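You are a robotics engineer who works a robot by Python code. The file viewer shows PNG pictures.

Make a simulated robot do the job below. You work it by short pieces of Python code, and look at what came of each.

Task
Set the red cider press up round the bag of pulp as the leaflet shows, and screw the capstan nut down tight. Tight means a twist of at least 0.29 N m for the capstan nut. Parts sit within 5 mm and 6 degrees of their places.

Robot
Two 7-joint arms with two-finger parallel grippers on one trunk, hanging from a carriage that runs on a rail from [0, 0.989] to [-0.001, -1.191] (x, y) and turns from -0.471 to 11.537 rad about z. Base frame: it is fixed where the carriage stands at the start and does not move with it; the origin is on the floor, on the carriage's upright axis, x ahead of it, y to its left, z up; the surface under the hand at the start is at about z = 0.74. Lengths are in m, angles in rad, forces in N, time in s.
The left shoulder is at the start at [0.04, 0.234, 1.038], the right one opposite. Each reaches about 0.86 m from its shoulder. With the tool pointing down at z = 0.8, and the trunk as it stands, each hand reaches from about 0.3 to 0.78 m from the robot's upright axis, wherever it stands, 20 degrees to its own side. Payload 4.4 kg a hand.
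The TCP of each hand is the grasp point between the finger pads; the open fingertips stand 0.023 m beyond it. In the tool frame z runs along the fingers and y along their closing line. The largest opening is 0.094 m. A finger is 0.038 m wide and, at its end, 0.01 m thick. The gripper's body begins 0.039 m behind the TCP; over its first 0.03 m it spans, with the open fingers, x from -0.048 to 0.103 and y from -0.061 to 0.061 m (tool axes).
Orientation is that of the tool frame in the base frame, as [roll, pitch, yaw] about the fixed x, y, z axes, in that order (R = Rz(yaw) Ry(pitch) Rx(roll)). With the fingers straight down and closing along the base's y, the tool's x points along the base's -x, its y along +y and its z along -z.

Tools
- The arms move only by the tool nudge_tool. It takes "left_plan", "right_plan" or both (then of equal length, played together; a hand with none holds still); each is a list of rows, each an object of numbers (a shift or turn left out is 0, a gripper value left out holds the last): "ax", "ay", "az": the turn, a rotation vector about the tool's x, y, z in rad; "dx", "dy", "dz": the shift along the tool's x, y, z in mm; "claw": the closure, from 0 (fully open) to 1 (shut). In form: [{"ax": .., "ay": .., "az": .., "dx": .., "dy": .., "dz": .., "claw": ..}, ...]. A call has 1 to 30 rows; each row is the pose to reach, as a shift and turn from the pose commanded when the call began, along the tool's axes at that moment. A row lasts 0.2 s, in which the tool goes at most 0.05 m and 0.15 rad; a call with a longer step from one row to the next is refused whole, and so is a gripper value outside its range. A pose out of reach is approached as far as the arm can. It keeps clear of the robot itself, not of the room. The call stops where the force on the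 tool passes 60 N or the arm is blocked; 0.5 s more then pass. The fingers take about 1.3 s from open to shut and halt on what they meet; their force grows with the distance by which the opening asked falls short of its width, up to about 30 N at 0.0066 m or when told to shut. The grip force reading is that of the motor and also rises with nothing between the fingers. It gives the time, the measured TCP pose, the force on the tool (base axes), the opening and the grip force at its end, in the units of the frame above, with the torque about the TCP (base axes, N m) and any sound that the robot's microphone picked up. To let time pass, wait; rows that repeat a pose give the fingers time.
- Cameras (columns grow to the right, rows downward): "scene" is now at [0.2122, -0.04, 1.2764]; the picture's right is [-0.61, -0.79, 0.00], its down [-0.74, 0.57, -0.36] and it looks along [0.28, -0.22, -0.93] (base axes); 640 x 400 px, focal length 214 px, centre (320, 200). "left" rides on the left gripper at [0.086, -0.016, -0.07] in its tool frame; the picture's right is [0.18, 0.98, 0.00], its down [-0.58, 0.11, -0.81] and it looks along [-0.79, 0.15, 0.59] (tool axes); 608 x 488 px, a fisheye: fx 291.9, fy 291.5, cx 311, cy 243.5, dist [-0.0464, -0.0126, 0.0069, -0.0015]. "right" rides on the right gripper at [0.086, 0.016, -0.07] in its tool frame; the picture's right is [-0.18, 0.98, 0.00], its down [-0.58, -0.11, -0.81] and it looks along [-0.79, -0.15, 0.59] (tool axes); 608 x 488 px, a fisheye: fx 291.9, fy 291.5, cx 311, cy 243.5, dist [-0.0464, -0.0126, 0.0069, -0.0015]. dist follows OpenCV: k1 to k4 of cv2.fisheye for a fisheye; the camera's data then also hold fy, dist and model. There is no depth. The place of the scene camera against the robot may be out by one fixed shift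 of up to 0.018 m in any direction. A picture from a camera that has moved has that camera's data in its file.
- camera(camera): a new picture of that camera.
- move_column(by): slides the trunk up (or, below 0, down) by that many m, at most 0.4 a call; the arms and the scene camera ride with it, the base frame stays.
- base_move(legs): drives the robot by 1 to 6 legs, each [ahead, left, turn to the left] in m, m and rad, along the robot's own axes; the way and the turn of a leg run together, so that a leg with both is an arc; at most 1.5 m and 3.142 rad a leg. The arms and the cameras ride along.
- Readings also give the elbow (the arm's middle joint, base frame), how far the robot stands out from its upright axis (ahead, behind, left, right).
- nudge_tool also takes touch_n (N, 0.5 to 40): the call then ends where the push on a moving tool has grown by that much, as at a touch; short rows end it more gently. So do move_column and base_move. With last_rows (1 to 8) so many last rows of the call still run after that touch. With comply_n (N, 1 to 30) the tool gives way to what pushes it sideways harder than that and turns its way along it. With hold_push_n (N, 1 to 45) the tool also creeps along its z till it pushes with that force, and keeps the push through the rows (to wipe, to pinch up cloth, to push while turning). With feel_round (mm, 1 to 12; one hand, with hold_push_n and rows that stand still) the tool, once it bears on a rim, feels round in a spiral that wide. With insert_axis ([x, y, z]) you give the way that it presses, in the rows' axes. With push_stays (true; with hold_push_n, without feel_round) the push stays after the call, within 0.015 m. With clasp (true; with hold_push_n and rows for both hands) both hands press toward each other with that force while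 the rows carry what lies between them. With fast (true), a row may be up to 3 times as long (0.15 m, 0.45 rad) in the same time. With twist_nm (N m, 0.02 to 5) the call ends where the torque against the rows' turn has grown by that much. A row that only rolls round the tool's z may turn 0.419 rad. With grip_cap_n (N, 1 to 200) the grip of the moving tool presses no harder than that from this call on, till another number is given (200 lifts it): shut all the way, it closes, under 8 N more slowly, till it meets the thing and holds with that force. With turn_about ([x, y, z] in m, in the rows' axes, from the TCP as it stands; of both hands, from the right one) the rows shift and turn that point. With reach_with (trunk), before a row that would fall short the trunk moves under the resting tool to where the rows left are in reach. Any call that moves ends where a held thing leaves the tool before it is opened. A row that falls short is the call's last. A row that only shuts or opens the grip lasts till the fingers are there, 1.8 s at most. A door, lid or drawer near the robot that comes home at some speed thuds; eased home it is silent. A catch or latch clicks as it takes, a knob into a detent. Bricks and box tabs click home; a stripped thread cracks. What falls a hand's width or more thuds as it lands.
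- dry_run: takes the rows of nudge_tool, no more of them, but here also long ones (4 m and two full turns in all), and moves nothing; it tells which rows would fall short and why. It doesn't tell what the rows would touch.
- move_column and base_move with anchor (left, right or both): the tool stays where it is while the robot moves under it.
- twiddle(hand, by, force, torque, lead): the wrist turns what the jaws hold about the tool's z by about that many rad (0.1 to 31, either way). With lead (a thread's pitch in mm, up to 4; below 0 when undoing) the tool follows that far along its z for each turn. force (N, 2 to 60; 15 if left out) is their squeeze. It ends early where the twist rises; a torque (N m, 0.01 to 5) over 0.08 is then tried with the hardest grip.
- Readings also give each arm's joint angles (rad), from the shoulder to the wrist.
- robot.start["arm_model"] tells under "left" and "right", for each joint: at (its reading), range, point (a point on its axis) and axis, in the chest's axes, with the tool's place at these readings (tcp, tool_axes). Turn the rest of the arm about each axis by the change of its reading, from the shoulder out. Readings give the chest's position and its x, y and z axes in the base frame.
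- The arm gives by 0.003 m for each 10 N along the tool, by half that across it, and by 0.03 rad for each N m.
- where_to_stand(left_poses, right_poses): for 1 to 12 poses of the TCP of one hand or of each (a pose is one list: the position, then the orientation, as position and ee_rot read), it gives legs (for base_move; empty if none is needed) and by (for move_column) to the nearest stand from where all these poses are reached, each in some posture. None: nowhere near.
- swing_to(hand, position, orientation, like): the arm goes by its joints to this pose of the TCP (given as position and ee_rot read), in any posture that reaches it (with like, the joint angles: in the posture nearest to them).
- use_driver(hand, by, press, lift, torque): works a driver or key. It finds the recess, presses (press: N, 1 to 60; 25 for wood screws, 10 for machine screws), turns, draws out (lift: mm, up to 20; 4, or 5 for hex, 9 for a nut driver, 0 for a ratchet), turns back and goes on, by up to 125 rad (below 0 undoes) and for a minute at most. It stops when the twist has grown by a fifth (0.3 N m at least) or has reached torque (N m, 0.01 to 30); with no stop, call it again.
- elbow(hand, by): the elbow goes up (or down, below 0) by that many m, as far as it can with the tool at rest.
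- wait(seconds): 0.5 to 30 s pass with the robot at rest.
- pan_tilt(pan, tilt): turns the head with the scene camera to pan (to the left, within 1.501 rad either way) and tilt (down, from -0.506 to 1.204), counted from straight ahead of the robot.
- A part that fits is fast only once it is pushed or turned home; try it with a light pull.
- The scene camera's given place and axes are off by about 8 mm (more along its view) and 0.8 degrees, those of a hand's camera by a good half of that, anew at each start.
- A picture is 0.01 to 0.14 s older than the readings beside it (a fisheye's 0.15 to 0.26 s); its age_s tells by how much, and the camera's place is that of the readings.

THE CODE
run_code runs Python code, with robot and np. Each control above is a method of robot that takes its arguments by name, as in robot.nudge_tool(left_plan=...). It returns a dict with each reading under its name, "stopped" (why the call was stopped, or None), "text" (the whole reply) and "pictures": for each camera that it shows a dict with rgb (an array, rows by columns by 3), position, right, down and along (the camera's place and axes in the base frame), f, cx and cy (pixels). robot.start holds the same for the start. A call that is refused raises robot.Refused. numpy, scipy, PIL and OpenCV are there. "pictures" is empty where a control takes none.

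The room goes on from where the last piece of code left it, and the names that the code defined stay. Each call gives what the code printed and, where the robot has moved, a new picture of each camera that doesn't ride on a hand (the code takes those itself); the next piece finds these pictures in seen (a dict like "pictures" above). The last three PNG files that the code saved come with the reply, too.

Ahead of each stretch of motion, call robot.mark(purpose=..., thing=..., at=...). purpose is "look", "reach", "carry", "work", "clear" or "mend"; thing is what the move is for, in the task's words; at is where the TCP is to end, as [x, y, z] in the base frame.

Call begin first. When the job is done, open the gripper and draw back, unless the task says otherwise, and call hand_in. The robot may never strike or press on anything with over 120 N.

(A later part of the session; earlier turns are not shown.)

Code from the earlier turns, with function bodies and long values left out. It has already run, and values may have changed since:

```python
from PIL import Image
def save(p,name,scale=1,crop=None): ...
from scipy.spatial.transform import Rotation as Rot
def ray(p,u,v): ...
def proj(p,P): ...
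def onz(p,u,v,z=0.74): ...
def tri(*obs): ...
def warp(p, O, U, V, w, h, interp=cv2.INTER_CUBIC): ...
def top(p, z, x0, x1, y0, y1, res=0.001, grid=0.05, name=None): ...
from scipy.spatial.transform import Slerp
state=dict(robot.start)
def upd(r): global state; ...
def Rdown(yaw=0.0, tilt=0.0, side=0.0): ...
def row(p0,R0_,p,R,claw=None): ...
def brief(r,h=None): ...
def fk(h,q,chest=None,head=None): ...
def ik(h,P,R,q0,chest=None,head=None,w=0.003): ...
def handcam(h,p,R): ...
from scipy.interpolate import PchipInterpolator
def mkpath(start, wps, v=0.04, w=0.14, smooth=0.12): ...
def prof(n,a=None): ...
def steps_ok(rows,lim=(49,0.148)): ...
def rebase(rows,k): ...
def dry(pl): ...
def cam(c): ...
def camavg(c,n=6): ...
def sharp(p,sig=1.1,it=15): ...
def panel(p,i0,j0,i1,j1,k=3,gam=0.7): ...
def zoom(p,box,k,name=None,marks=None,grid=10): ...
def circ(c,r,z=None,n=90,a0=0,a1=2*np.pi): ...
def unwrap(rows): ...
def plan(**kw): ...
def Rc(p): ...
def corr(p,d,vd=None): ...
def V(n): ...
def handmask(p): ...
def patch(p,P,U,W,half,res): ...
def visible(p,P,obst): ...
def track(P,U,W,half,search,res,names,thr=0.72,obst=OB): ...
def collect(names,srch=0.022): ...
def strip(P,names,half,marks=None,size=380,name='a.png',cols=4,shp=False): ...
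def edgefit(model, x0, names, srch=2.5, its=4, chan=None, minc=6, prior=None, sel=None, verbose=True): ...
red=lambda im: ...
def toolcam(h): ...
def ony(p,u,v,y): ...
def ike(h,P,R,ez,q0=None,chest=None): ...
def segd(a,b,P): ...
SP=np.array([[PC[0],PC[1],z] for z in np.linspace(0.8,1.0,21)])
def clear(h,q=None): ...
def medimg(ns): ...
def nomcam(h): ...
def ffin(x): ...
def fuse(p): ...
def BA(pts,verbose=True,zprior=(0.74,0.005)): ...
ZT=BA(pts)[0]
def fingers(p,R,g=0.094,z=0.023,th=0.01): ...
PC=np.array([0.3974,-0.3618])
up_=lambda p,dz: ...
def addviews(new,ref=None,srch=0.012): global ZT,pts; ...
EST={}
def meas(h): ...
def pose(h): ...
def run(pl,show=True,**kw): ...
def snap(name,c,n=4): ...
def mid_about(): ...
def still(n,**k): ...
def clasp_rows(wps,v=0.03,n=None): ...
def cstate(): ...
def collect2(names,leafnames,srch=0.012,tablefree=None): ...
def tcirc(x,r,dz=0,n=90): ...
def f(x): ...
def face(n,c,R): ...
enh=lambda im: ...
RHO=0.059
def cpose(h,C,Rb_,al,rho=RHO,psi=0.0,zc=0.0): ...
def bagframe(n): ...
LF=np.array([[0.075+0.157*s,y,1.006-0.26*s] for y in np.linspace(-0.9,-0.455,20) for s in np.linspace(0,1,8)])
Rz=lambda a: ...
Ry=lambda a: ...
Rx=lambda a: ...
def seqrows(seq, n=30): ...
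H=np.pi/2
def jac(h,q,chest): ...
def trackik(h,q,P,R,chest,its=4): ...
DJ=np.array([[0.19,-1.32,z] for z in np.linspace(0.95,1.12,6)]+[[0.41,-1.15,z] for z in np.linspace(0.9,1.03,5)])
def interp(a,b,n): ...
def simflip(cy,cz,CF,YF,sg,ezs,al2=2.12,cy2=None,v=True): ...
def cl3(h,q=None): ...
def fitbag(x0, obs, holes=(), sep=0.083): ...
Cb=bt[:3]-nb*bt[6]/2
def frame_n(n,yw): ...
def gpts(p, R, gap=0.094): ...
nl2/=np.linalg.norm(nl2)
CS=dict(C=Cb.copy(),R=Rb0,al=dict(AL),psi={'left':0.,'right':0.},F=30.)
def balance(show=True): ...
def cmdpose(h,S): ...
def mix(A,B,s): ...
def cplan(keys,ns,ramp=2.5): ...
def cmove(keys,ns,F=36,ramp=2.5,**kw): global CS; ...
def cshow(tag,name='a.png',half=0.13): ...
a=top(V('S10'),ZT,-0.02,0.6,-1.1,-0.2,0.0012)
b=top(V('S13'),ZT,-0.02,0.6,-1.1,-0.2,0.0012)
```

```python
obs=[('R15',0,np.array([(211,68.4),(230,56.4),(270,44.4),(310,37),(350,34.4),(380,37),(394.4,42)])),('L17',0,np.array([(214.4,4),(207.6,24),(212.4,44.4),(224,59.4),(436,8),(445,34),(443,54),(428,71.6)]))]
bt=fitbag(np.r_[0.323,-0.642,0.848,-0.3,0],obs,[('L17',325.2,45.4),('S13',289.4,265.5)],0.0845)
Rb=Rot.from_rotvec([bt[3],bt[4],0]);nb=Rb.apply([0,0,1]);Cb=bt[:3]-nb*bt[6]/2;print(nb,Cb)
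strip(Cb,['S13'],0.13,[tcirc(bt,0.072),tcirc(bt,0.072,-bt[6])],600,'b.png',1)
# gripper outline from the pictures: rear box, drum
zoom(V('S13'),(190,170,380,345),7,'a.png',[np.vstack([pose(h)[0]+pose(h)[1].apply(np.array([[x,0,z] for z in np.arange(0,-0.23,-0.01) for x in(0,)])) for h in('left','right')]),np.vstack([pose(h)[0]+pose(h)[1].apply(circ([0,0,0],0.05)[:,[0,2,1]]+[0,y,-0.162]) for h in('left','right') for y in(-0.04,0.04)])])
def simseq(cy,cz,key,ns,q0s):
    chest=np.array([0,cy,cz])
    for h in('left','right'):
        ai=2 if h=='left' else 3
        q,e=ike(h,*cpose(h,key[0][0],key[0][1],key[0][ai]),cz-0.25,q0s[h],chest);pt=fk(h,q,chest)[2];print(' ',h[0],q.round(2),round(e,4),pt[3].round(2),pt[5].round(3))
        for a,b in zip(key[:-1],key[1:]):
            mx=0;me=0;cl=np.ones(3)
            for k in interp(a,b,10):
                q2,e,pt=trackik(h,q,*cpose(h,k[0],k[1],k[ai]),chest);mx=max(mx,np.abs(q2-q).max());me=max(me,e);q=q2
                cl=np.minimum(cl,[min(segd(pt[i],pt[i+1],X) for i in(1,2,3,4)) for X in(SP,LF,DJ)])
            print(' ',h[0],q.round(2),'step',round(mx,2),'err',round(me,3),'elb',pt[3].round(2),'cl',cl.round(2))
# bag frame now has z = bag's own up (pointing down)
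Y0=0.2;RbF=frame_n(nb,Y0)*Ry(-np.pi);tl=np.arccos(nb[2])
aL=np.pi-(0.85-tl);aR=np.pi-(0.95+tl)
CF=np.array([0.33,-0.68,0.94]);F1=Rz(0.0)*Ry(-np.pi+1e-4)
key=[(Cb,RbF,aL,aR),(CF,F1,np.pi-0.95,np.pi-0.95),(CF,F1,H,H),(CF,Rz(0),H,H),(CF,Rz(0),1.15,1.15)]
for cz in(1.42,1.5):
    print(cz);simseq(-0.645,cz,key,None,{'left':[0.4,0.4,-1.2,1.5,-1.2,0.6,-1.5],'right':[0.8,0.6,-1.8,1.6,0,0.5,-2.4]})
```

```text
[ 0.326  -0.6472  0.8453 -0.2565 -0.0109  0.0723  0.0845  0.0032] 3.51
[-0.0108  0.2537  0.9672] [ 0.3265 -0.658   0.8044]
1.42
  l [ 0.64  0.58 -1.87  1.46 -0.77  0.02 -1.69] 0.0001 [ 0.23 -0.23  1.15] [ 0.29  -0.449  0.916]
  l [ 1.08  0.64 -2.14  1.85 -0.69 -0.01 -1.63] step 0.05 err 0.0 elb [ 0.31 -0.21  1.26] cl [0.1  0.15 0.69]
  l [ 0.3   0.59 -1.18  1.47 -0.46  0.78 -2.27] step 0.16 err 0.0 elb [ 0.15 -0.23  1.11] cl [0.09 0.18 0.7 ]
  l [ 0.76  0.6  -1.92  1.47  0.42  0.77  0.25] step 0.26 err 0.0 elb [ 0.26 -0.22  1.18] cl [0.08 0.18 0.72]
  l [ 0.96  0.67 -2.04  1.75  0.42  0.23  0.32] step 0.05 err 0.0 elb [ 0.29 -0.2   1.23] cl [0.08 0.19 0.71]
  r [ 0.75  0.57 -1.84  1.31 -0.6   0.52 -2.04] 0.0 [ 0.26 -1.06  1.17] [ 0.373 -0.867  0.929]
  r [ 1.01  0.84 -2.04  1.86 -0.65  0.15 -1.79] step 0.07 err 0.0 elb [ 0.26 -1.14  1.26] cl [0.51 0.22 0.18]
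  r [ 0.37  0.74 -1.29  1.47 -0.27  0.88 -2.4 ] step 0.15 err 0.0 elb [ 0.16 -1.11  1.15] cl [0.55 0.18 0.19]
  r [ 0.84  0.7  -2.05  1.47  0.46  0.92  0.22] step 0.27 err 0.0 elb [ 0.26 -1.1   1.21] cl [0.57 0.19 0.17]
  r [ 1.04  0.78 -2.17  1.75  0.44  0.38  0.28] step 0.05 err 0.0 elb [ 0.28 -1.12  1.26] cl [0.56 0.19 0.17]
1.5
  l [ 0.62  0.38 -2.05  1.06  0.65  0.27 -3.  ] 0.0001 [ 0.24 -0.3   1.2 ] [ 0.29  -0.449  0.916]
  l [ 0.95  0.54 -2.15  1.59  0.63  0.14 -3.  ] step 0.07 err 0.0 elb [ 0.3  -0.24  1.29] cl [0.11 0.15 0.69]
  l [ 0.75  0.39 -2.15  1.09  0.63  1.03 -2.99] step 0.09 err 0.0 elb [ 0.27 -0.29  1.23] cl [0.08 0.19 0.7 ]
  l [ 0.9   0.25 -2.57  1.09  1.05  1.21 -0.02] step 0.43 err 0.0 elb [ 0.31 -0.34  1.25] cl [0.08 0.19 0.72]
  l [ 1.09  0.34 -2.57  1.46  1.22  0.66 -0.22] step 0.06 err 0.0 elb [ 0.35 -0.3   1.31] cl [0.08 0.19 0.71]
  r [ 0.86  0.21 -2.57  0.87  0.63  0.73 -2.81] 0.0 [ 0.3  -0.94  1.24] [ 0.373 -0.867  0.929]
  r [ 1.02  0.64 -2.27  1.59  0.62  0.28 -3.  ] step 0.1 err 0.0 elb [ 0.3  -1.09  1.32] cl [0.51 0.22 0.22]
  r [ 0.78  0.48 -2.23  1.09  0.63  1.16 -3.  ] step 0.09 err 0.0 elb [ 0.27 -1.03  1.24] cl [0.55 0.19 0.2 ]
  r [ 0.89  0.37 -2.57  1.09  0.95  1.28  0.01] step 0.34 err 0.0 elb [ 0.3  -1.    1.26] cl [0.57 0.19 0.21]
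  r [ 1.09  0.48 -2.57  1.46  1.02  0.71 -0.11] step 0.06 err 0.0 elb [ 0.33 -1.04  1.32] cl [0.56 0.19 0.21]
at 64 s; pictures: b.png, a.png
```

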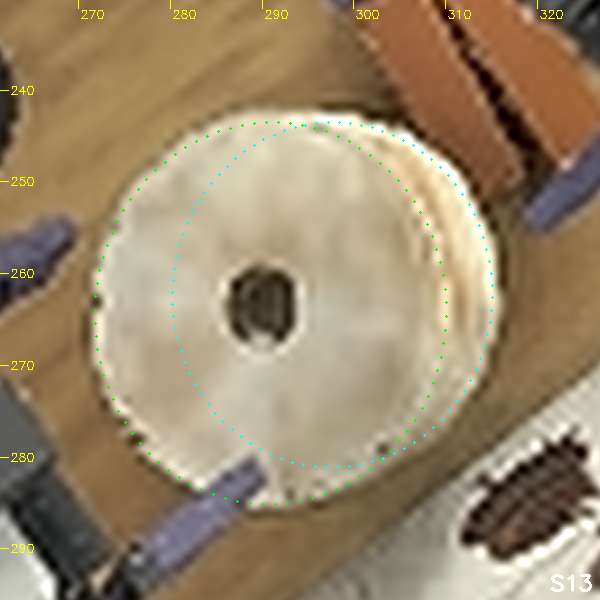

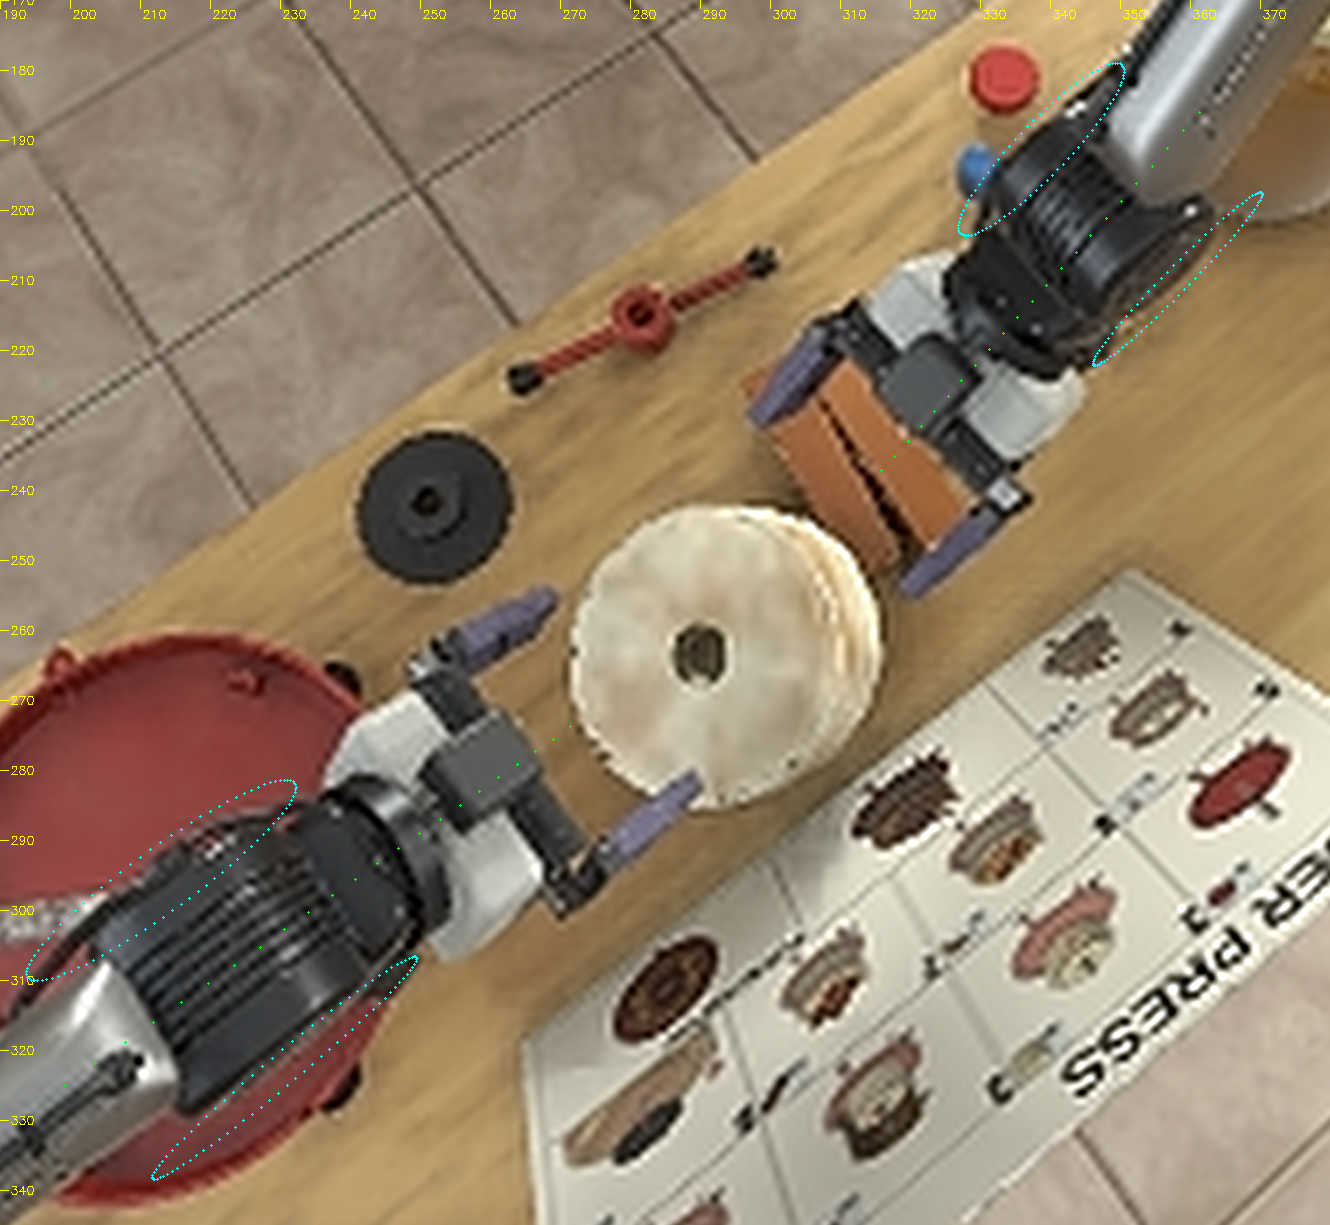

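```python
def posesrows(P,off=np.zeros(3)):
    out={}
    for h in P:
        p0,R0_=pose(h);out[h+'_plan']=unwrap([row(p0,R0_,np.array(p)+off,R) for p,R in P[h]])
    return out
Y0=0.28;RbF=frame_n(nb,Y0)*Ry(-np.pi)
AL={'left':np.pi-(0.95-0.25),'right':np.pi-(1.02+0.25)}
hv={h:cpose(h,Cb,RbF,AL[h],RHO+0.012,0,-0.085) for h in AL}
def preroll(h,n):
    p0,R0_=pose(h);sg=1 if h=='left' else -1;p1,R1_=hv[h]
    Rm=R1_*Rz(-sg*np.pi);sl=Slerp([0,1],Rot.concatenate([R0_,Rm]))
    return [(p0+(p1-p0)*s**2,sl(s)*Rz(sg*np.pi*s)) for s in prof(n,1.5)]
CF=np.array([0.33,-0.675,0.945]);F1=Ry(-np.pi+1e-4)
key=[(Cb,RbF,AL['left'],AL['right']),(CF,F1,np.pi-1.25,np.pi-1.25),(CF,F1,H,H),(CF,Rz(0),H,H),(CF,Rz(0),1.15,1.15),(CF+[0.067,0,0],Rz(0),1.15,1.15)]
seq=[key[0]]
for (a,b),n in zip(zip(key[:-1],key[1:]),(4,3,9,3,2)): seq+=interp(a,b,n)
P={h:preroll(h,7)+[cpose(h,k[0],k[1],k[2] if h=='left' else k[3]) for k in seq] for h in AL}
for dz in(0,0.03,0.06,0.09): print(dz,robot.dry_run(**posesrows(P,np.array([0,0,-dz])))['text'])
for h in AL: print(h,hv[h][0],hv[h][1].as_matrix().round(2).T)
def hull(gap=0.094):
    def box(a,b,n=4): return np.array([[x,y,z] for x in np.linspace(a[0],b[0],n) for y in np.linspace(a[1],b[1],n) for z in np.linspace(a[2],b[2],n)])
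    return dict(f1=box((-0.019,gap/2,-0.039),(0.019,gap/2+0.013,0.023)),f2=box((-0.019,-gap/2-0.013,-0.039),(0.019,-gap/2,0.023)),rail=box((-0.022,-max(0.047,gap/2+0.014),-0.06),(0.022,max(0.047,gap/2+0.014),-0.039),7),rear=box((-0.049,-0.019,-0.072),(0,0.019,-0.039)),body=box((-0.027,-0.044,-0.092),(0.027,0.044,-0.055),6),flange=np.vstack([circ([0,0,z],0.038,n=16) for z in(-0.092,-0.11,-0.13)]),drum=np.vstack([circ([0,0,0],0.048,n=24)[:,[0,2,1]]+[0,y,-0.162] for y in(-0.038,0,0.038)]))
def camhull(h):
    s=-1 if h=='left' else 1
    return np.array([[x,s*0.016+y,z] for x in(0.068,0.086,0.104) for y in(-0.018,0,0.018) for z in(-0.092,-0.07,-0.05)])
def traydist(X):
    r=np.hypot(*(X[:,:2]-PC).T);return np.hypot(np.maximum(r-0.132,0),np.maximum(X[:,2]-0.828,0))
for h in AL:
    p,R=cpose(h,Cb,RbF,AL[h],RHO+0.008)
    print(h,{k:(round(float(traydist(p+R.apply(X)).min()),3),round(float(((p+R.apply(X)-[0.234,0,0.745])@nl2).min()),3),round(float((p+R.apply(X))[:,2].min()),3)) for k,X in hull().items()})
```

```text
0 every row is in reach
0.03 every row is in reach
0.06 every row is in reach
0.09 every row is in reach
left [ 0.298  -0.538   0.8851] [[ 0.2  -0.55  0.81]
 [-0.96 -0.27  0.06]
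 [ 0.19 -0.79 -0.58]]
right [ 0.3524 -0.7256  0.9181] [[-0.09  0.52  0.85]
 [ 0.96  0.27 -0.06]
 [-0.26  0.81 -0.52]]
left {'f1': (0.099, 0.025, 0.778), 'f2': (0.021, 0.11, 0.771), 'rail': (0.005, 0.031, 0.805), 'rear': (0.02, 0.048, 0.786), 'body': (0.0, 0.044, 0.811), 'flange': (0.013, 0.063, 0.827), 'drum': (0.02, 0.051, 0.848)}
right {'f1': (0.205, 0.167, 0.803), 'f2': (0.247, 0.082, 0.81), 'rail': (0.258, 0.111, 0.833), 'rear': (0.278, 0.134, 0.812), 'body': (0.274, 0.13, 0.838), 'flange': (0.313, 0.16, 0.851), 'drum': (0.336, 0.168, 0.87)}
at 64 s; pictures: scene
```

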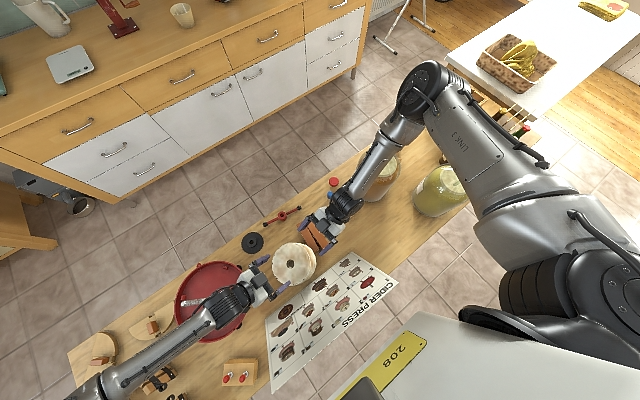

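```python
for Y0 in(0.28,0.36,0.44):
  for aw in(0.7,0.8,0.9):
    RbF=frame_n(nb,Y0)*Ry(-np.pi);p,R=cpose('left',Cb,RbF,np.pi-(aw-0.25),RHO+0.008,0,-0.003);X=np.vstack([p+R.apply(x) for x in hull().values()])
    print(Y0,aw,'tray',traydist(X).min().round(3),'leaf',((X-[0.234,0,0.745])@nl2).min().round(3),'z',X[:,2].min().round(3),'cam',(RbF.inv().apply(p+R.apply(camhull('left'))-Cb)[:,1]).min().round(3))
```

```text
0.28 0.7 tray 0.015 leaf 0.028 z 0.781 cam 0.021
0.28 0.8 tray 0.008 leaf 0.027 z 0.778 cam 0.032
0.28 0.9 tray 0.005 leaf 0.027 z 0.775 cam 0.043
0.36 0.7 tray 0.018 leaf 0.024 z 0.78 cam 0.021
0.36 0.8 tray 0.012 leaf 0.023 z 0.777 cam 0.032
0.36 0.9 tray 0.009 leaf 0.023 z 0.775 cam 0.043
0.44 0.7 tray 0.022 leaf 0.02 z 0.78 cam 0.021
0.44 0.8 tray 0.017 leaf 0.019 z 0.777 cam 0.032
0.44 0.9 tray 0.016 leaf 0.019 z 0.774 cam 0.043
at 64 s; pictures: none, as the robot has not moved
```

```python
Y0=0.40;RbF=frame_n(nb,Y0)*Ry(-np.pi)
AL={'left':np.pi-(0.85-0.24),'right':np.pi-(1.0+0.24)}
hv={h:cpose(h,Cb,RbF,AL[h],RHO+0.012,0,-0.09) for h in AL}
robot.mark(purpose='mend',thing='bag of pulp',at=list(hv['right'][0]))
r=upd(robot.move_column(by=0.055));EST.clear()
pl=posesrows({h:preroll(h,24) for h in AL});print([steps_ok(x) for x in pl.values()])
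if dry(pl):
    r=run(pl);print(cl3('left'),cl3('right'))
    snap('S14','scene');snap('L18','left');snap('R16','right')
    mk=[tcirc(bt,0.072),tcirc(bt,0.072,-bt[6])]
    zoom(sharp(V('L18')),(140,0,470,290),4,'a.png',mk);zoom(sharp(V('R16')),(160,0,490,290),4,'b.png',mk);strip(Cb,['S14'],0.2,mk,700,'c.png',1)
```

```text
[True, True]
24 rows: every row is in reach
t 71.4 stopped: None
  left [0.2867, -0.5409, 0.8951] [3.012, -0.845, -1.081] F [-0.3, 0.6, -0.5] T [0.0, 0.01, -0.03] gap 0.0942 gf 0.0 
     q [0.723, 0.674, -2.03, 1.649, -0.955, -0.241, -1.318] elb [0.2362, -0.1971, 1.2382]
  right [0.3633, -0.7198, 0.9226] [-2.983, -0.996, 1.829] F [0.4, -0.8, 0.8] T [0.0, -0.03, -0.01] gap 0.0941 gf 0.0 
     q [0.908, 0.468, -1.991, 1.237, -0.485, 0.719, -2.08] elb [0.3067, -1.0239, 1.2587]
  >> left joints allow a turn about the tool's z of: [2.094, -6.283]
  >> right joints allow a turn about the tool's z of: [5.585, -1.222]
  >> stops so far: 1, the hardest at 63 N
[0.153 0.15  0.744] [0.48  0.3   0.227]
at 71 s; pictures: scene, a.png, b.png, c.png
```

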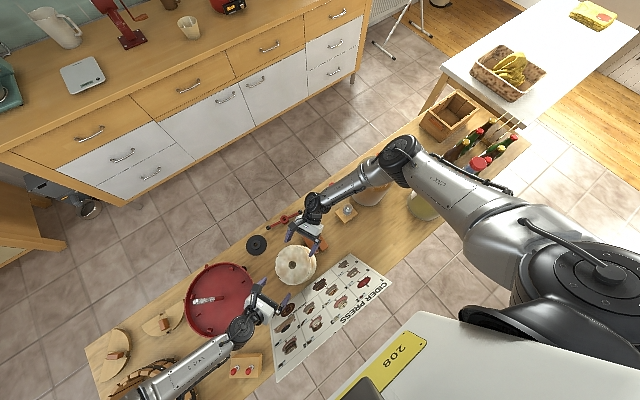

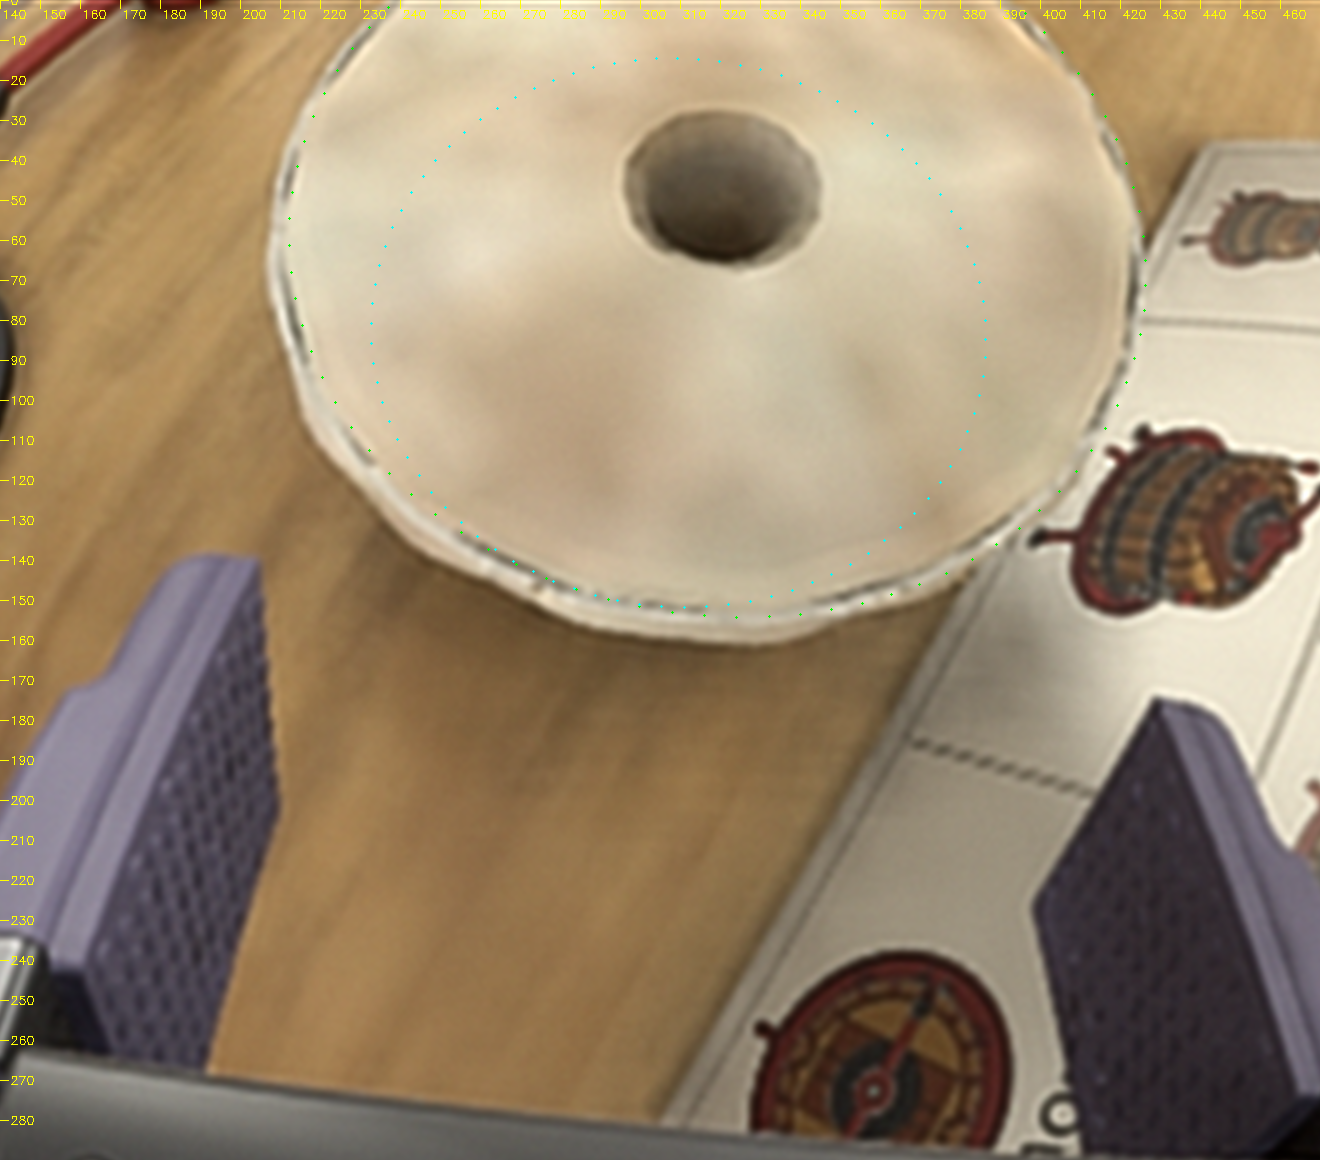

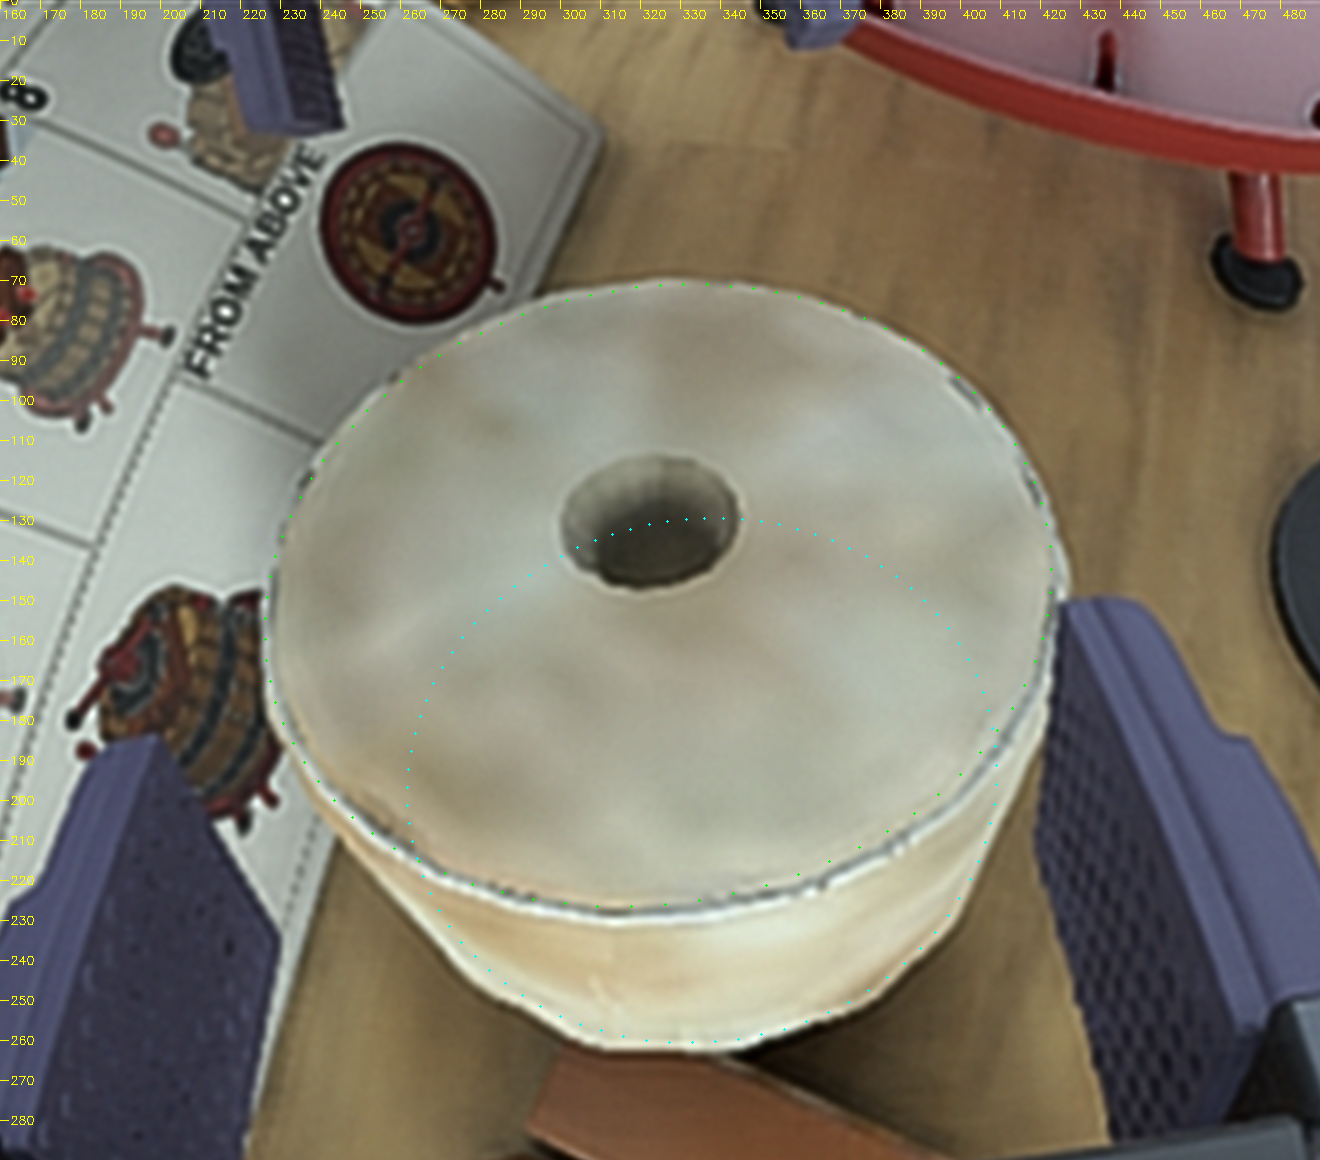

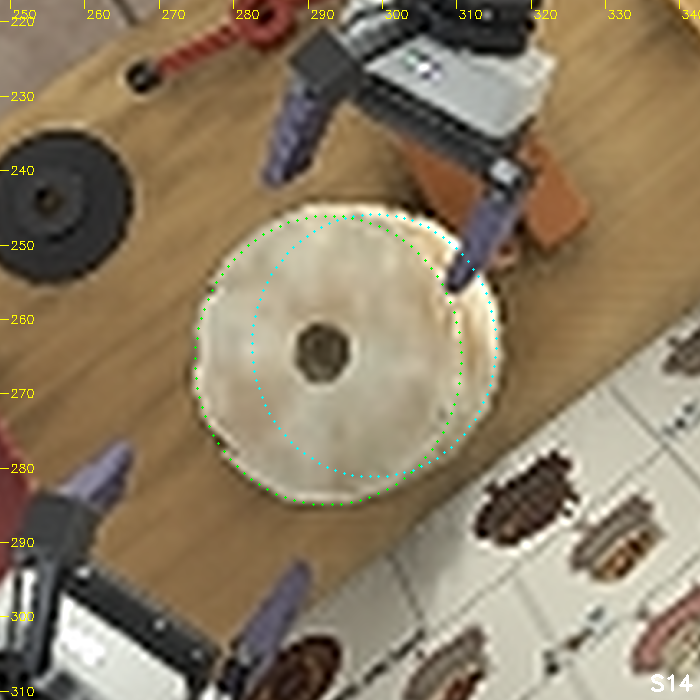

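```python
obs=[('L18',0,np.array([(231.3,3.8),(212.5,35),(209.5,65),(221.3,105),(247.5,132.5),(282.5,148.8),(320,154.5),(360,150),(397.5,130),(421.3,96.3),(424.5,60),(415,28.8),(398.8,3.8)])),('R16',0,np.array([(227,155),(233.8,186.3),(262.5,215),(315,229.5),(365,222),(400,200),(421.3,170),(423.8,137.5),(402.5,96.3),(236.3,120)]))]
bt=fitbag(bt,obs,[('L18',320.5,47),('R16',322.5,130.8)],0.0845)
Rb=Rot.from_rotvec([bt[3],bt[4],0]);nb=Rb.apply([0,0,1]);Cb=bt[:3]-nb*0.0422;print(nb,Cb)
RbF=frame_n(nb,Y0)*Ry(-np.pi)
g={h:cpose(h,Cb,RbF,AL[h],RHO+0.007,0,-0.001) for h in AL}
X=np.vstack([g['left'][0]+g['left'][1].apply(x) for x in hull().values()]);print('tray',traydist(X).min().round(3),'leaf',((X-[0.234,0,0.745])@nl2).min().round(3))
w1={h:cpose(h,Cb,RbF,AL[h],RHO+0.009,0,-0.05) for h in AL}
robot.mark(purpose='mend',thing='bag of pulp',at=list(g['right'][0]))
r=run(plan(left=[w1['left'],g['left']],right=[w1['right'],g['right']],v=0.014),touch_n=5);print(cl3('left'),cl3('right'))
CS=dict(C=Cb.copy(),R=RbF,al=dict(AL),psi={'left':0.,'right':0.},zc={'left':-0.001,'right':-0.001},F=0.)
balance();cshow('3')
```

```text
[ 0.3279 -0.647   0.8442 -0.2549  0.0231  0.0732  0.0845  0.0023] 1.87
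[0.0228 0.2521 0.9674] [ 0.327  -0.6576  0.8033]
tray 0.013 leaf 0.022
t 75.5 stopped: None
  left [0.289, -0.5657, 0.8107] [2.969, -0.827, -1.06] F [-0.5, 0.3, -0.9] T [-0.04, 0.0, 0.0] gap 0.0942 gf 0.0 
     q [0.295, 0.517, -1.436, 1.265, -1.213, 0.136, -1.407] elb [0.1415, -0.2531, 1.1574]
  right [0.3635, -0.7372, 0.8332] [-2.912, -1.003, 1.765] F [0.5, -1.3, -0.5] T [0.02, 0.02, 0.01] gap 0.0941 gf 0.1 
     q [0.698, 0.276, -1.883, 0.682, -0.445, 0.995, -2.274] elb [0.2722, -0.9506, 1.1902]
  >> left joints allow a turn about the tool's z of: [1.745, -6.283]
  >> right joints allow a turn about the tool's z of: [5.585, -0.698]
  >> stops so far: 1, the hardest at 63 N
[0.164 0.111 0.719] [0.5   0.255 0.234]
left F [0.2 0.7 0.8] T [ 0.06  0.01 -0.01] contact [  0.5  66.9 -19.7] line [1.    0.002 0.001]
right F [-0.  -1.2  0.8] T [-0.03  0.01 -0.02] contact [  0.3 -65.6 -19.3] line [ 1.    -0.001 -0.001]
at 76 s; pictures: scene, a.png
```

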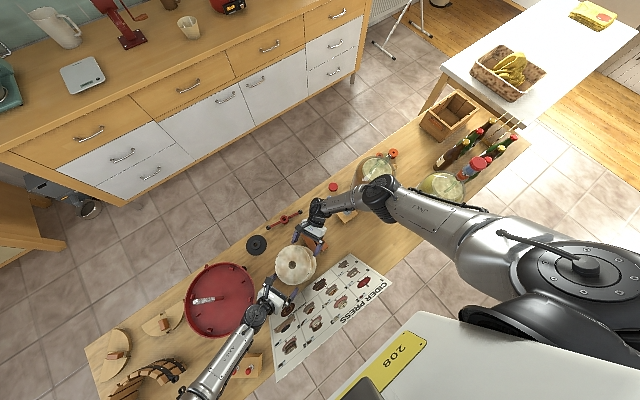

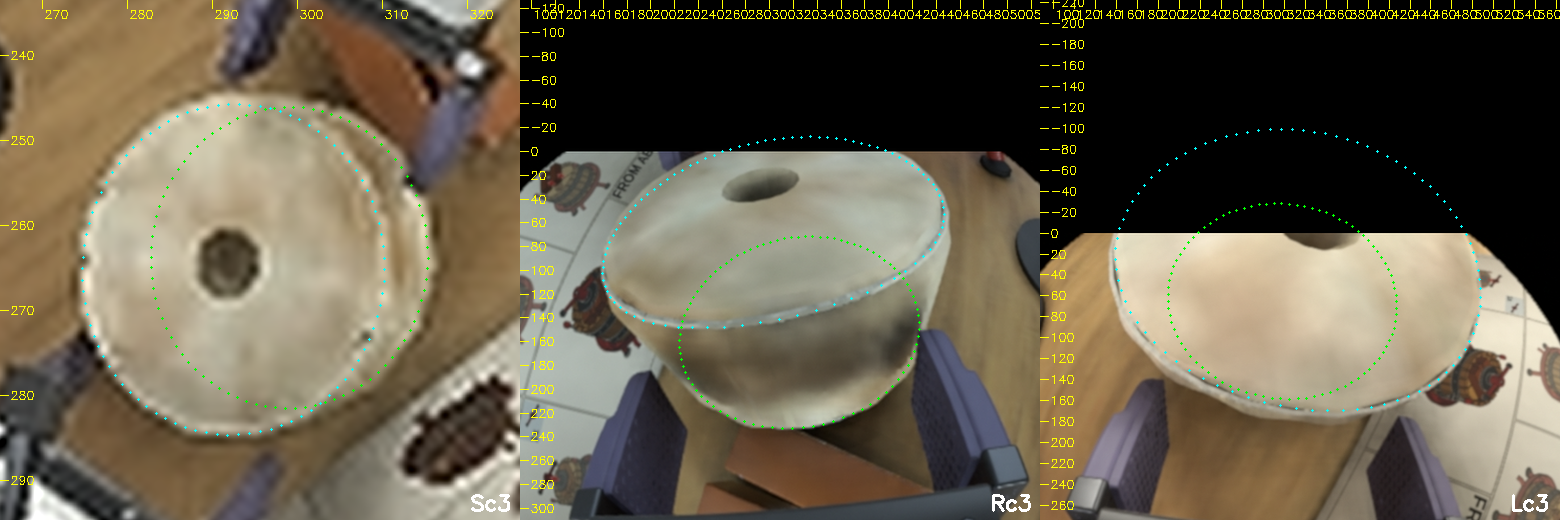

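```python
HS=('left','right')
def cmdpose(h,S):
    a=S['al'][h];p,R=cpose(h,S['C'],S['R'],a,S['rho'][h],S['psi'][h],S['zc'][h])
    ch=S['chi'][h]
    if ch:
        c=S['C'];Q=S['R']*Ry(ch)*S['R'].inv();p=c+Q.apply(p-c);R=Q*R
    return p+S['R'].apply([S['xc'][h],0,0]),R
def mix(A,B,s):
    S=dict(C=A['C']*(1-s)+B['C']*s,R=A['R']*Rot.from_rotvec((A['R'].inv()*B['R']).as_rotvec()*s),F=A['F'])
    for k in('al','psi','zc','chi','rho','xc'): S[k]={h:A[k][h]*(1-s)+B[k][h]*s for h in HS}
    return S
def lr(a,b=None): return {'left':a,'right':a if b is None else b}
def inc(k,a,b=None): return {'left':CS[k]['left']+a,'right':CS[k]['right']+(a if b is None else b)}
CS.update(rho=lr(RHO+0.007),chi=lr(0.),xc=lr(0.))
def pmove(keys,ns,ramp=2.5,**kw):
    global CS
    pl,Ss=cplan(keys,ns,ramp)
    assert all(steps_ok(x) for x in pl.values()),'steps'
    if not dry(pl): return None
    r=run(pl,show=False,**kw)
    for h in HS: EST[h]=meas(h)
    if not r['stopped']: CS=Ss[-1]
    print('t',r['time'],r['stopped'],[l for l in r['text'].split('\n') if l.startswith('heard')])
    for h in HS: print(' ',h,'q',r[h+'_joint angles'],'elb',r[h+'_elbow'],cl3(h))
    b=balance();print('  rho',CS['rho'],'al',CS['al']);return r
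robot.mark(purpose='mend',thing='bag of pulp',at=list(cpose('right',Cb,RbF,AL['right'])[0]))
r=pmove([dict(rho=lr(0.0555,0.0545))],[5])
```

```text
5 rows: every row is in reach
t 76.7 None []
  left q [0.33, 0.506, -1.487, 1.262, -1.22, 0.115, -1.363] elb [0.1514, -0.2577, 1.1555] [0.163 0.114 0.71 ]
  right q [0.693, 0.267, -1.878, 0.682, -0.447, 0.981, -2.271] elb [0.2663, -0.9504, 1.1888] [0.493 0.252 0.238]
left F [ 1.9  8.8 -2.6] T [0.01 0.05 0.  ] contact [  0.8  60.5 -20. ] line [ 1.     0.007 -0.001]
right F [-0.1 -9.1 -1.8] T [ 0.04 -0.03  0.09] contact [  0.1 -58.5 -20.2] line [ 1.     0.005 -0.002]
  rho {'left': np.float64(0.0555), 'right': np.float64(0.0545)} al {'left': np.float64(2.5315926535897932), 'right': np.float64(1.9015926535897931)}
at 77 s; pictures: scene
```

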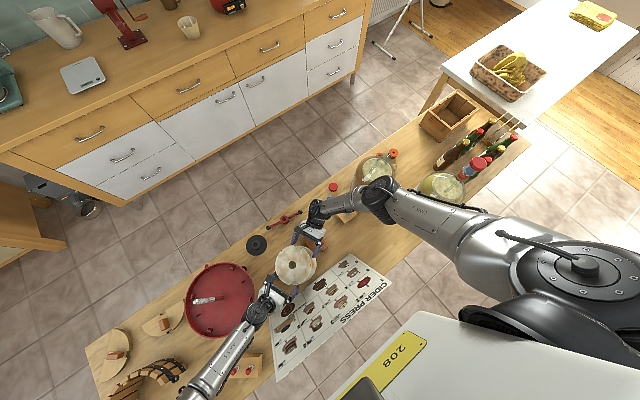

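```python
r=pmove([dict(rho=inc('rho',-0.006))],[4])
```

```text
4 rows: every row is in reach
t 77.8 None []
  left q [0.351, 0.508, -1.522, 1.265, -1.223, 0.099, -1.335] elb [0.1593, -0.2558, 1.1585] [0.161 0.116 0.71 ]
  right q [0.691, 0.264, -1.876, 0.675, -0.447, 0.986, -2.271] elb [0.2679, -0.9511, 1.186] [0.493 0.252 0.239]
left F [ 2.5 18.3 -3.4] T [-0.02  0.15 -0.07] contact [  0.8  60.8 -20.5] line [ 1.     0.006 -0.002]
right F [  0.7 -18.2  -6.4] T [ 0.03  0.1  -0.03] contact [  0.3 -58.4 -20.1] line [ 1.     0.005 -0.003]
  rho {'left': np.float64(0.0495), 'right': np.float64(0.0485)} al {'left': np.float64(2.5315926535897932), 'right': np.float64(1.9015926535897931)}
at 78 s; pictures: scene
```

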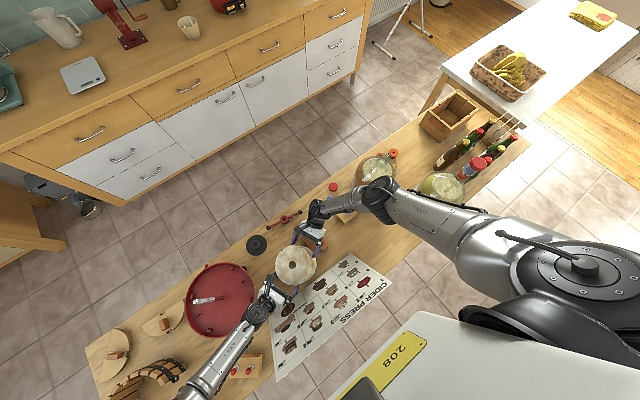

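```python
FL=lambda yw:Rz(yw)*Ry(-np.pi)
r=pmove([dict(rho=inc('rho',-0.0055)),dict(C=Cb+[0.002,0,0.045],R=FL(0.33),al=lr(np.pi-0.88,np.pi-1.02))],[3,9])
cshow('4')
```

```text
12 rows: every row is in reach
t 80.5 None []
  left q [0.667, 0.555, -1.983, 1.492, -1.033, -0.216, -1.339] elb [0.2391, -0.2372, 1.2071] [0.145 0.14  0.708]
  right q [0.74, 0.436, -1.885, 1.019, -0.436, 0.747, -2.299] elb [0.2694, -1.011, 1.2104] [0.507 0.25  0.21 ]
left F [ 0.8 28.9  7.7] T [-0.03 -0.18  0.32] contact [  2.   58.9 -13.3] line [ 1.     0.009 -0.002]
right F [ -0.6 -29.7   5.9] T [ 0.02  0.17 -0.32] contact [  1.5 -59.5 -16.6] line [ 1.     0.005 -0.005]
  rho {'left': np.float64(0.044000000000000004), 'right': np.float64(0.043000000000000003)} al {'left': np.float64(2.2615926535897932), 'right': np.float64(2.121592653589793)}
at 80 s; pictures: scene, a.png
```

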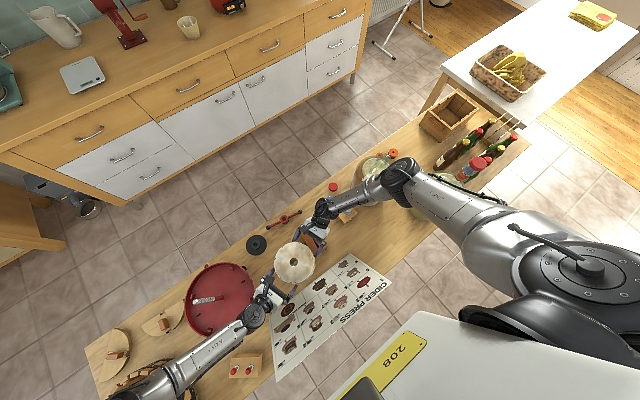

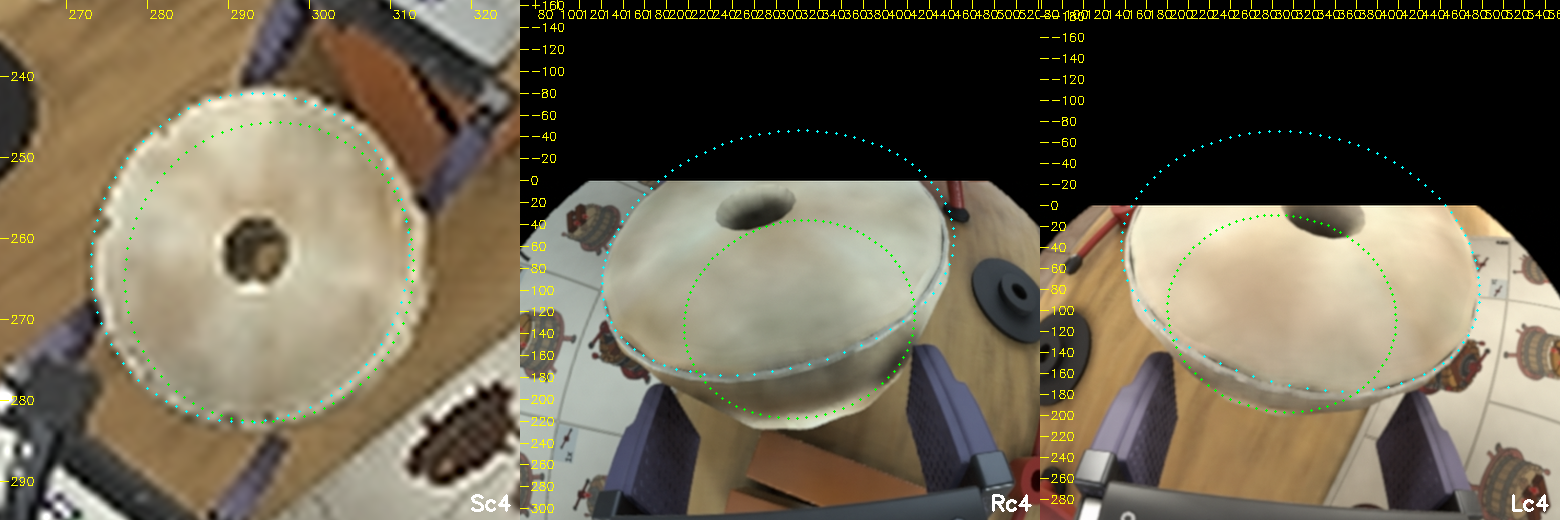

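```python
from scipy.optimize import nnls
DATA=[]
def logc():
    for h in HS:
        q=np.array(state[h+'_joint angles']);J=jac(h,q,np.array(state['chest position']))[3].copy();J[3:]/=0.2
        w=np.r_[state[h+'_ft_force'],state[h+'_ft_torque']];pc,Rcm=cmdpose(h,CS);p,R=pose(h)
        DATA.append((J,w,np.r_[p-pc,(R*Rcm.inv()).as_rotvec()]))
def fitc():
    A=[];b=[];G=np.array([[1,0,0],[1,0,0],[0,1,0],[0,1,0],[0,0,1],[0,0,1],[0,0,1]],float);W=np.r_[[1/0.001]*3,[1/0.004]*3]
    for J,w,d in DATA: A.append((J*(J.T@w))@G*W[:,None]);b.append(d*W)
    c,res=nnls(np.vstack(A),np.concatenate(b));print('c',c,'res',(np.vstack(A)@c-np.concatenate(b))[-12:].round(1));return G@c
logc();cj=fitc()
def predict(keys,n=8):
    K=[CS]
    for k in keys:
        S=dict(K[-1]);S.update(k);S['C']=np.array(S['C'],float);K.append(S)
    qs={h:np.array(state[h+'_joint angles']) for h in HS};chest=np.array(state['chest position'])
    for i,B in enumerate(K):
        tot=0;wz=0
        for h in HS:
            if i:
                for s in np.linspace(0,1,n+1)[1:]: qs[h]=trackik(h,qs[h],*cmdpose(h,mix(K[i-1],B,s)),chest)[0]
            P,R,pt,J,_=jac(h,qs[h],chest);J=J.copy();J[3:]/=0.2;k=R.apply([0,0,0.0227]);Jc=J[:3]-np.array([[0,-k[2],k[1]],[k[2],0,-k[0]],[-k[1],k[0],0]])@J[3:]
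            Cm=Jc@np.diag(cj)@Jc.T;e=B['R'].apply([0,1 if h=='left' else -1,0]);tot+=e@Cm@e;wz+=e@Cm@np.array([0,0,-7.])
        gap=2*0.0595-B['rho']['left']-B['rho']['right']
        print(i,'compl mm/N',round(tot*1000,2),'wz',round(wz*1000,1),'F',round((gap-wz)/tot,1),'rho for 28',round((2*0.0595-28*tot-wz)/2,4),qs['left'].round(2),qs['right'].round(2))
predict([dict(C=[0.33,-0.667,0.90],R=FL(0.15),al=lr(np.pi-1.2)),dict(C=[0.33,-0.675,0.945],R=FL(0.05),al=lr(H)),dict(R=Rz(0.05)*Ry(-1.6)),dict(R=Rz(0.05)),dict(al=lr(1.15))])
```

```text
c [0.0008 0.0007 0.0008] res [ 1.8 -0.9 -2.  -0.7 -0.1  3.6  1.7  1.3 -1.2  0.1 -1.2 -2.6]
0 compl mm/N 0.97 wz 2.1 F 30.9 rho for 28 0.0449 [ 0.67  0.56 -1.98  1.49 -1.03 -0.22 -1.34] [ 0.74  0.44 -1.88  1.02 -0.44  0.75 -2.3 ]
1 compl mm/N 0.82 wz 2.2 F 36.3 rho for 28 0.0469 [ 0.13  0.5  -0.99  1.42 -1.08  0.55 -1.88] [ 0.65  0.58 -1.72  1.25 -0.31  0.69 -2.37]
2 compl mm/N 0.7 wz 1.9 F 43.1 rho for 28 0.0488 [ 0.09  0.38 -0.81  1.26 -0.82  0.98 -2.19] [ 0.48  0.59 -1.5   1.2  -0.12  0.99 -2.56]
3 compl mm/N 0.71 wz 2.0 F 42.1 rho for 28 0.0485 [ 0.24  0.47 -1.11  1.25 -0.49  0.87 -0.82] [ 0.66  0.57 -1.85  1.19  0.23  1.01 -1.22]
4 compl mm/N 0.71 wz 2.0 F 42.4 rho for 28 0.0486 [ 0.42  0.51 -1.46  1.25 -0.07  0.82  0.52] [ 0.83  0.5  -2.2   1.19  0.57  1.08  0.18]
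5 compl mm/N 0.7 wz 2.2 F 42.7 rho for 28 0.0486 [ 0.66  0.63 -1.75  1.58 -0.19  0.26  0.77] [ 1.02  0.6  -2.28  1.53  0.6   0.51  0.16]
at 80 s; pictures: none, as the robot has not moved
```

```python
def okgrip():
    b=balance(False);return all(20<abs(b[h][0][1])<38 and abs(b[h][1][2])<0.028*abs(b[h][0][1]) for h in HS) and all(cl3(h)[0]>0.075 for h in HS)
def rho2(x): return lr(x+0.0005,x-0.0005)
robot.mark(purpose='mend',thing='bag of pulp',at=[0.335,-0.757,0.945])
r=pmove([dict(C=[0.328,-0.667,0.90],R=FL(0.17),al=lr(np.pi-1.2),rho=rho2(0.0462))],[12]);logc()
if r and not r['stopped'] and okgrip():
    r=pmove([dict(C=[0.326,-0.678,0.945],R=FL(0.07),al=lr(H+1e-4),rho=rho2(0.0482))],[12]);logc()
cshow('5',half=0.16)
```

```text
12 rows: every row is in reach
t 83.2 None []
  left q [0.101, 0.531, -0.976, 1.438, -1.098, 0.546, -1.876] elb [0.0895, -0.2467, 1.1506] [0.13  0.158 0.727]
  right q [0.653, 0.599, -1.721, 1.23, -0.332, 0.728, -2.363] elb [0.2347, -1.0639, 1.2163] [0.539 0.232 0.194]
left F [ 1.8 24.8  8.2] T [-0.   -0.04  0.25] contact [  1.6  58.  -14.4] line [1.    0.01  0.001]
right F [ -2.6 -24.5   7. ] T [-0.02  0.02 -0.06] contact [  0.8 -60.  -16.1] line [ 1.     0.007 -0.004]
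  rho {'left': np.float64(0.0467), 'right': np.float64(0.0457)} al {'left': np.float64(1.9415926535897932), 'right': np.float64(1.9415926535897932)}
12 rows: every row is in reach
t 85.9 None []
  left q [0.056, 0.4, -0.78, 1.283, -0.827, 0.976, -2.19] elb [0.0806, -0.2863, 1.1276] [0.114 0.149 0.724]
  right q [0.489, 0.611, -1.518, 1.182, -0.124, 1.035, -2.553] elb [0.1931, -1.0658, 1.1928] [0.559 0.199 0.201]
left F [ 1.  20.7  7.4] T [ 0.29 -0.03  0.26] contact [ 2.5 60.2  3. ] line [ 1.     0.004 -0.001]
right F [ -1.2 -20.2   7.2] T [-0.31 -0.   -0.15] contact [  1.4 -58.3   2.4] line [ 1.     0.003 -0.005]
  rho {'left': np.float64(0.0487), 'right': np.float64(0.0477)} al {'left': np.float64(1.5708963267948965), 'right': np.float64(1.5708963267948965)}
at 86 s; pictures: scene, a.png
```

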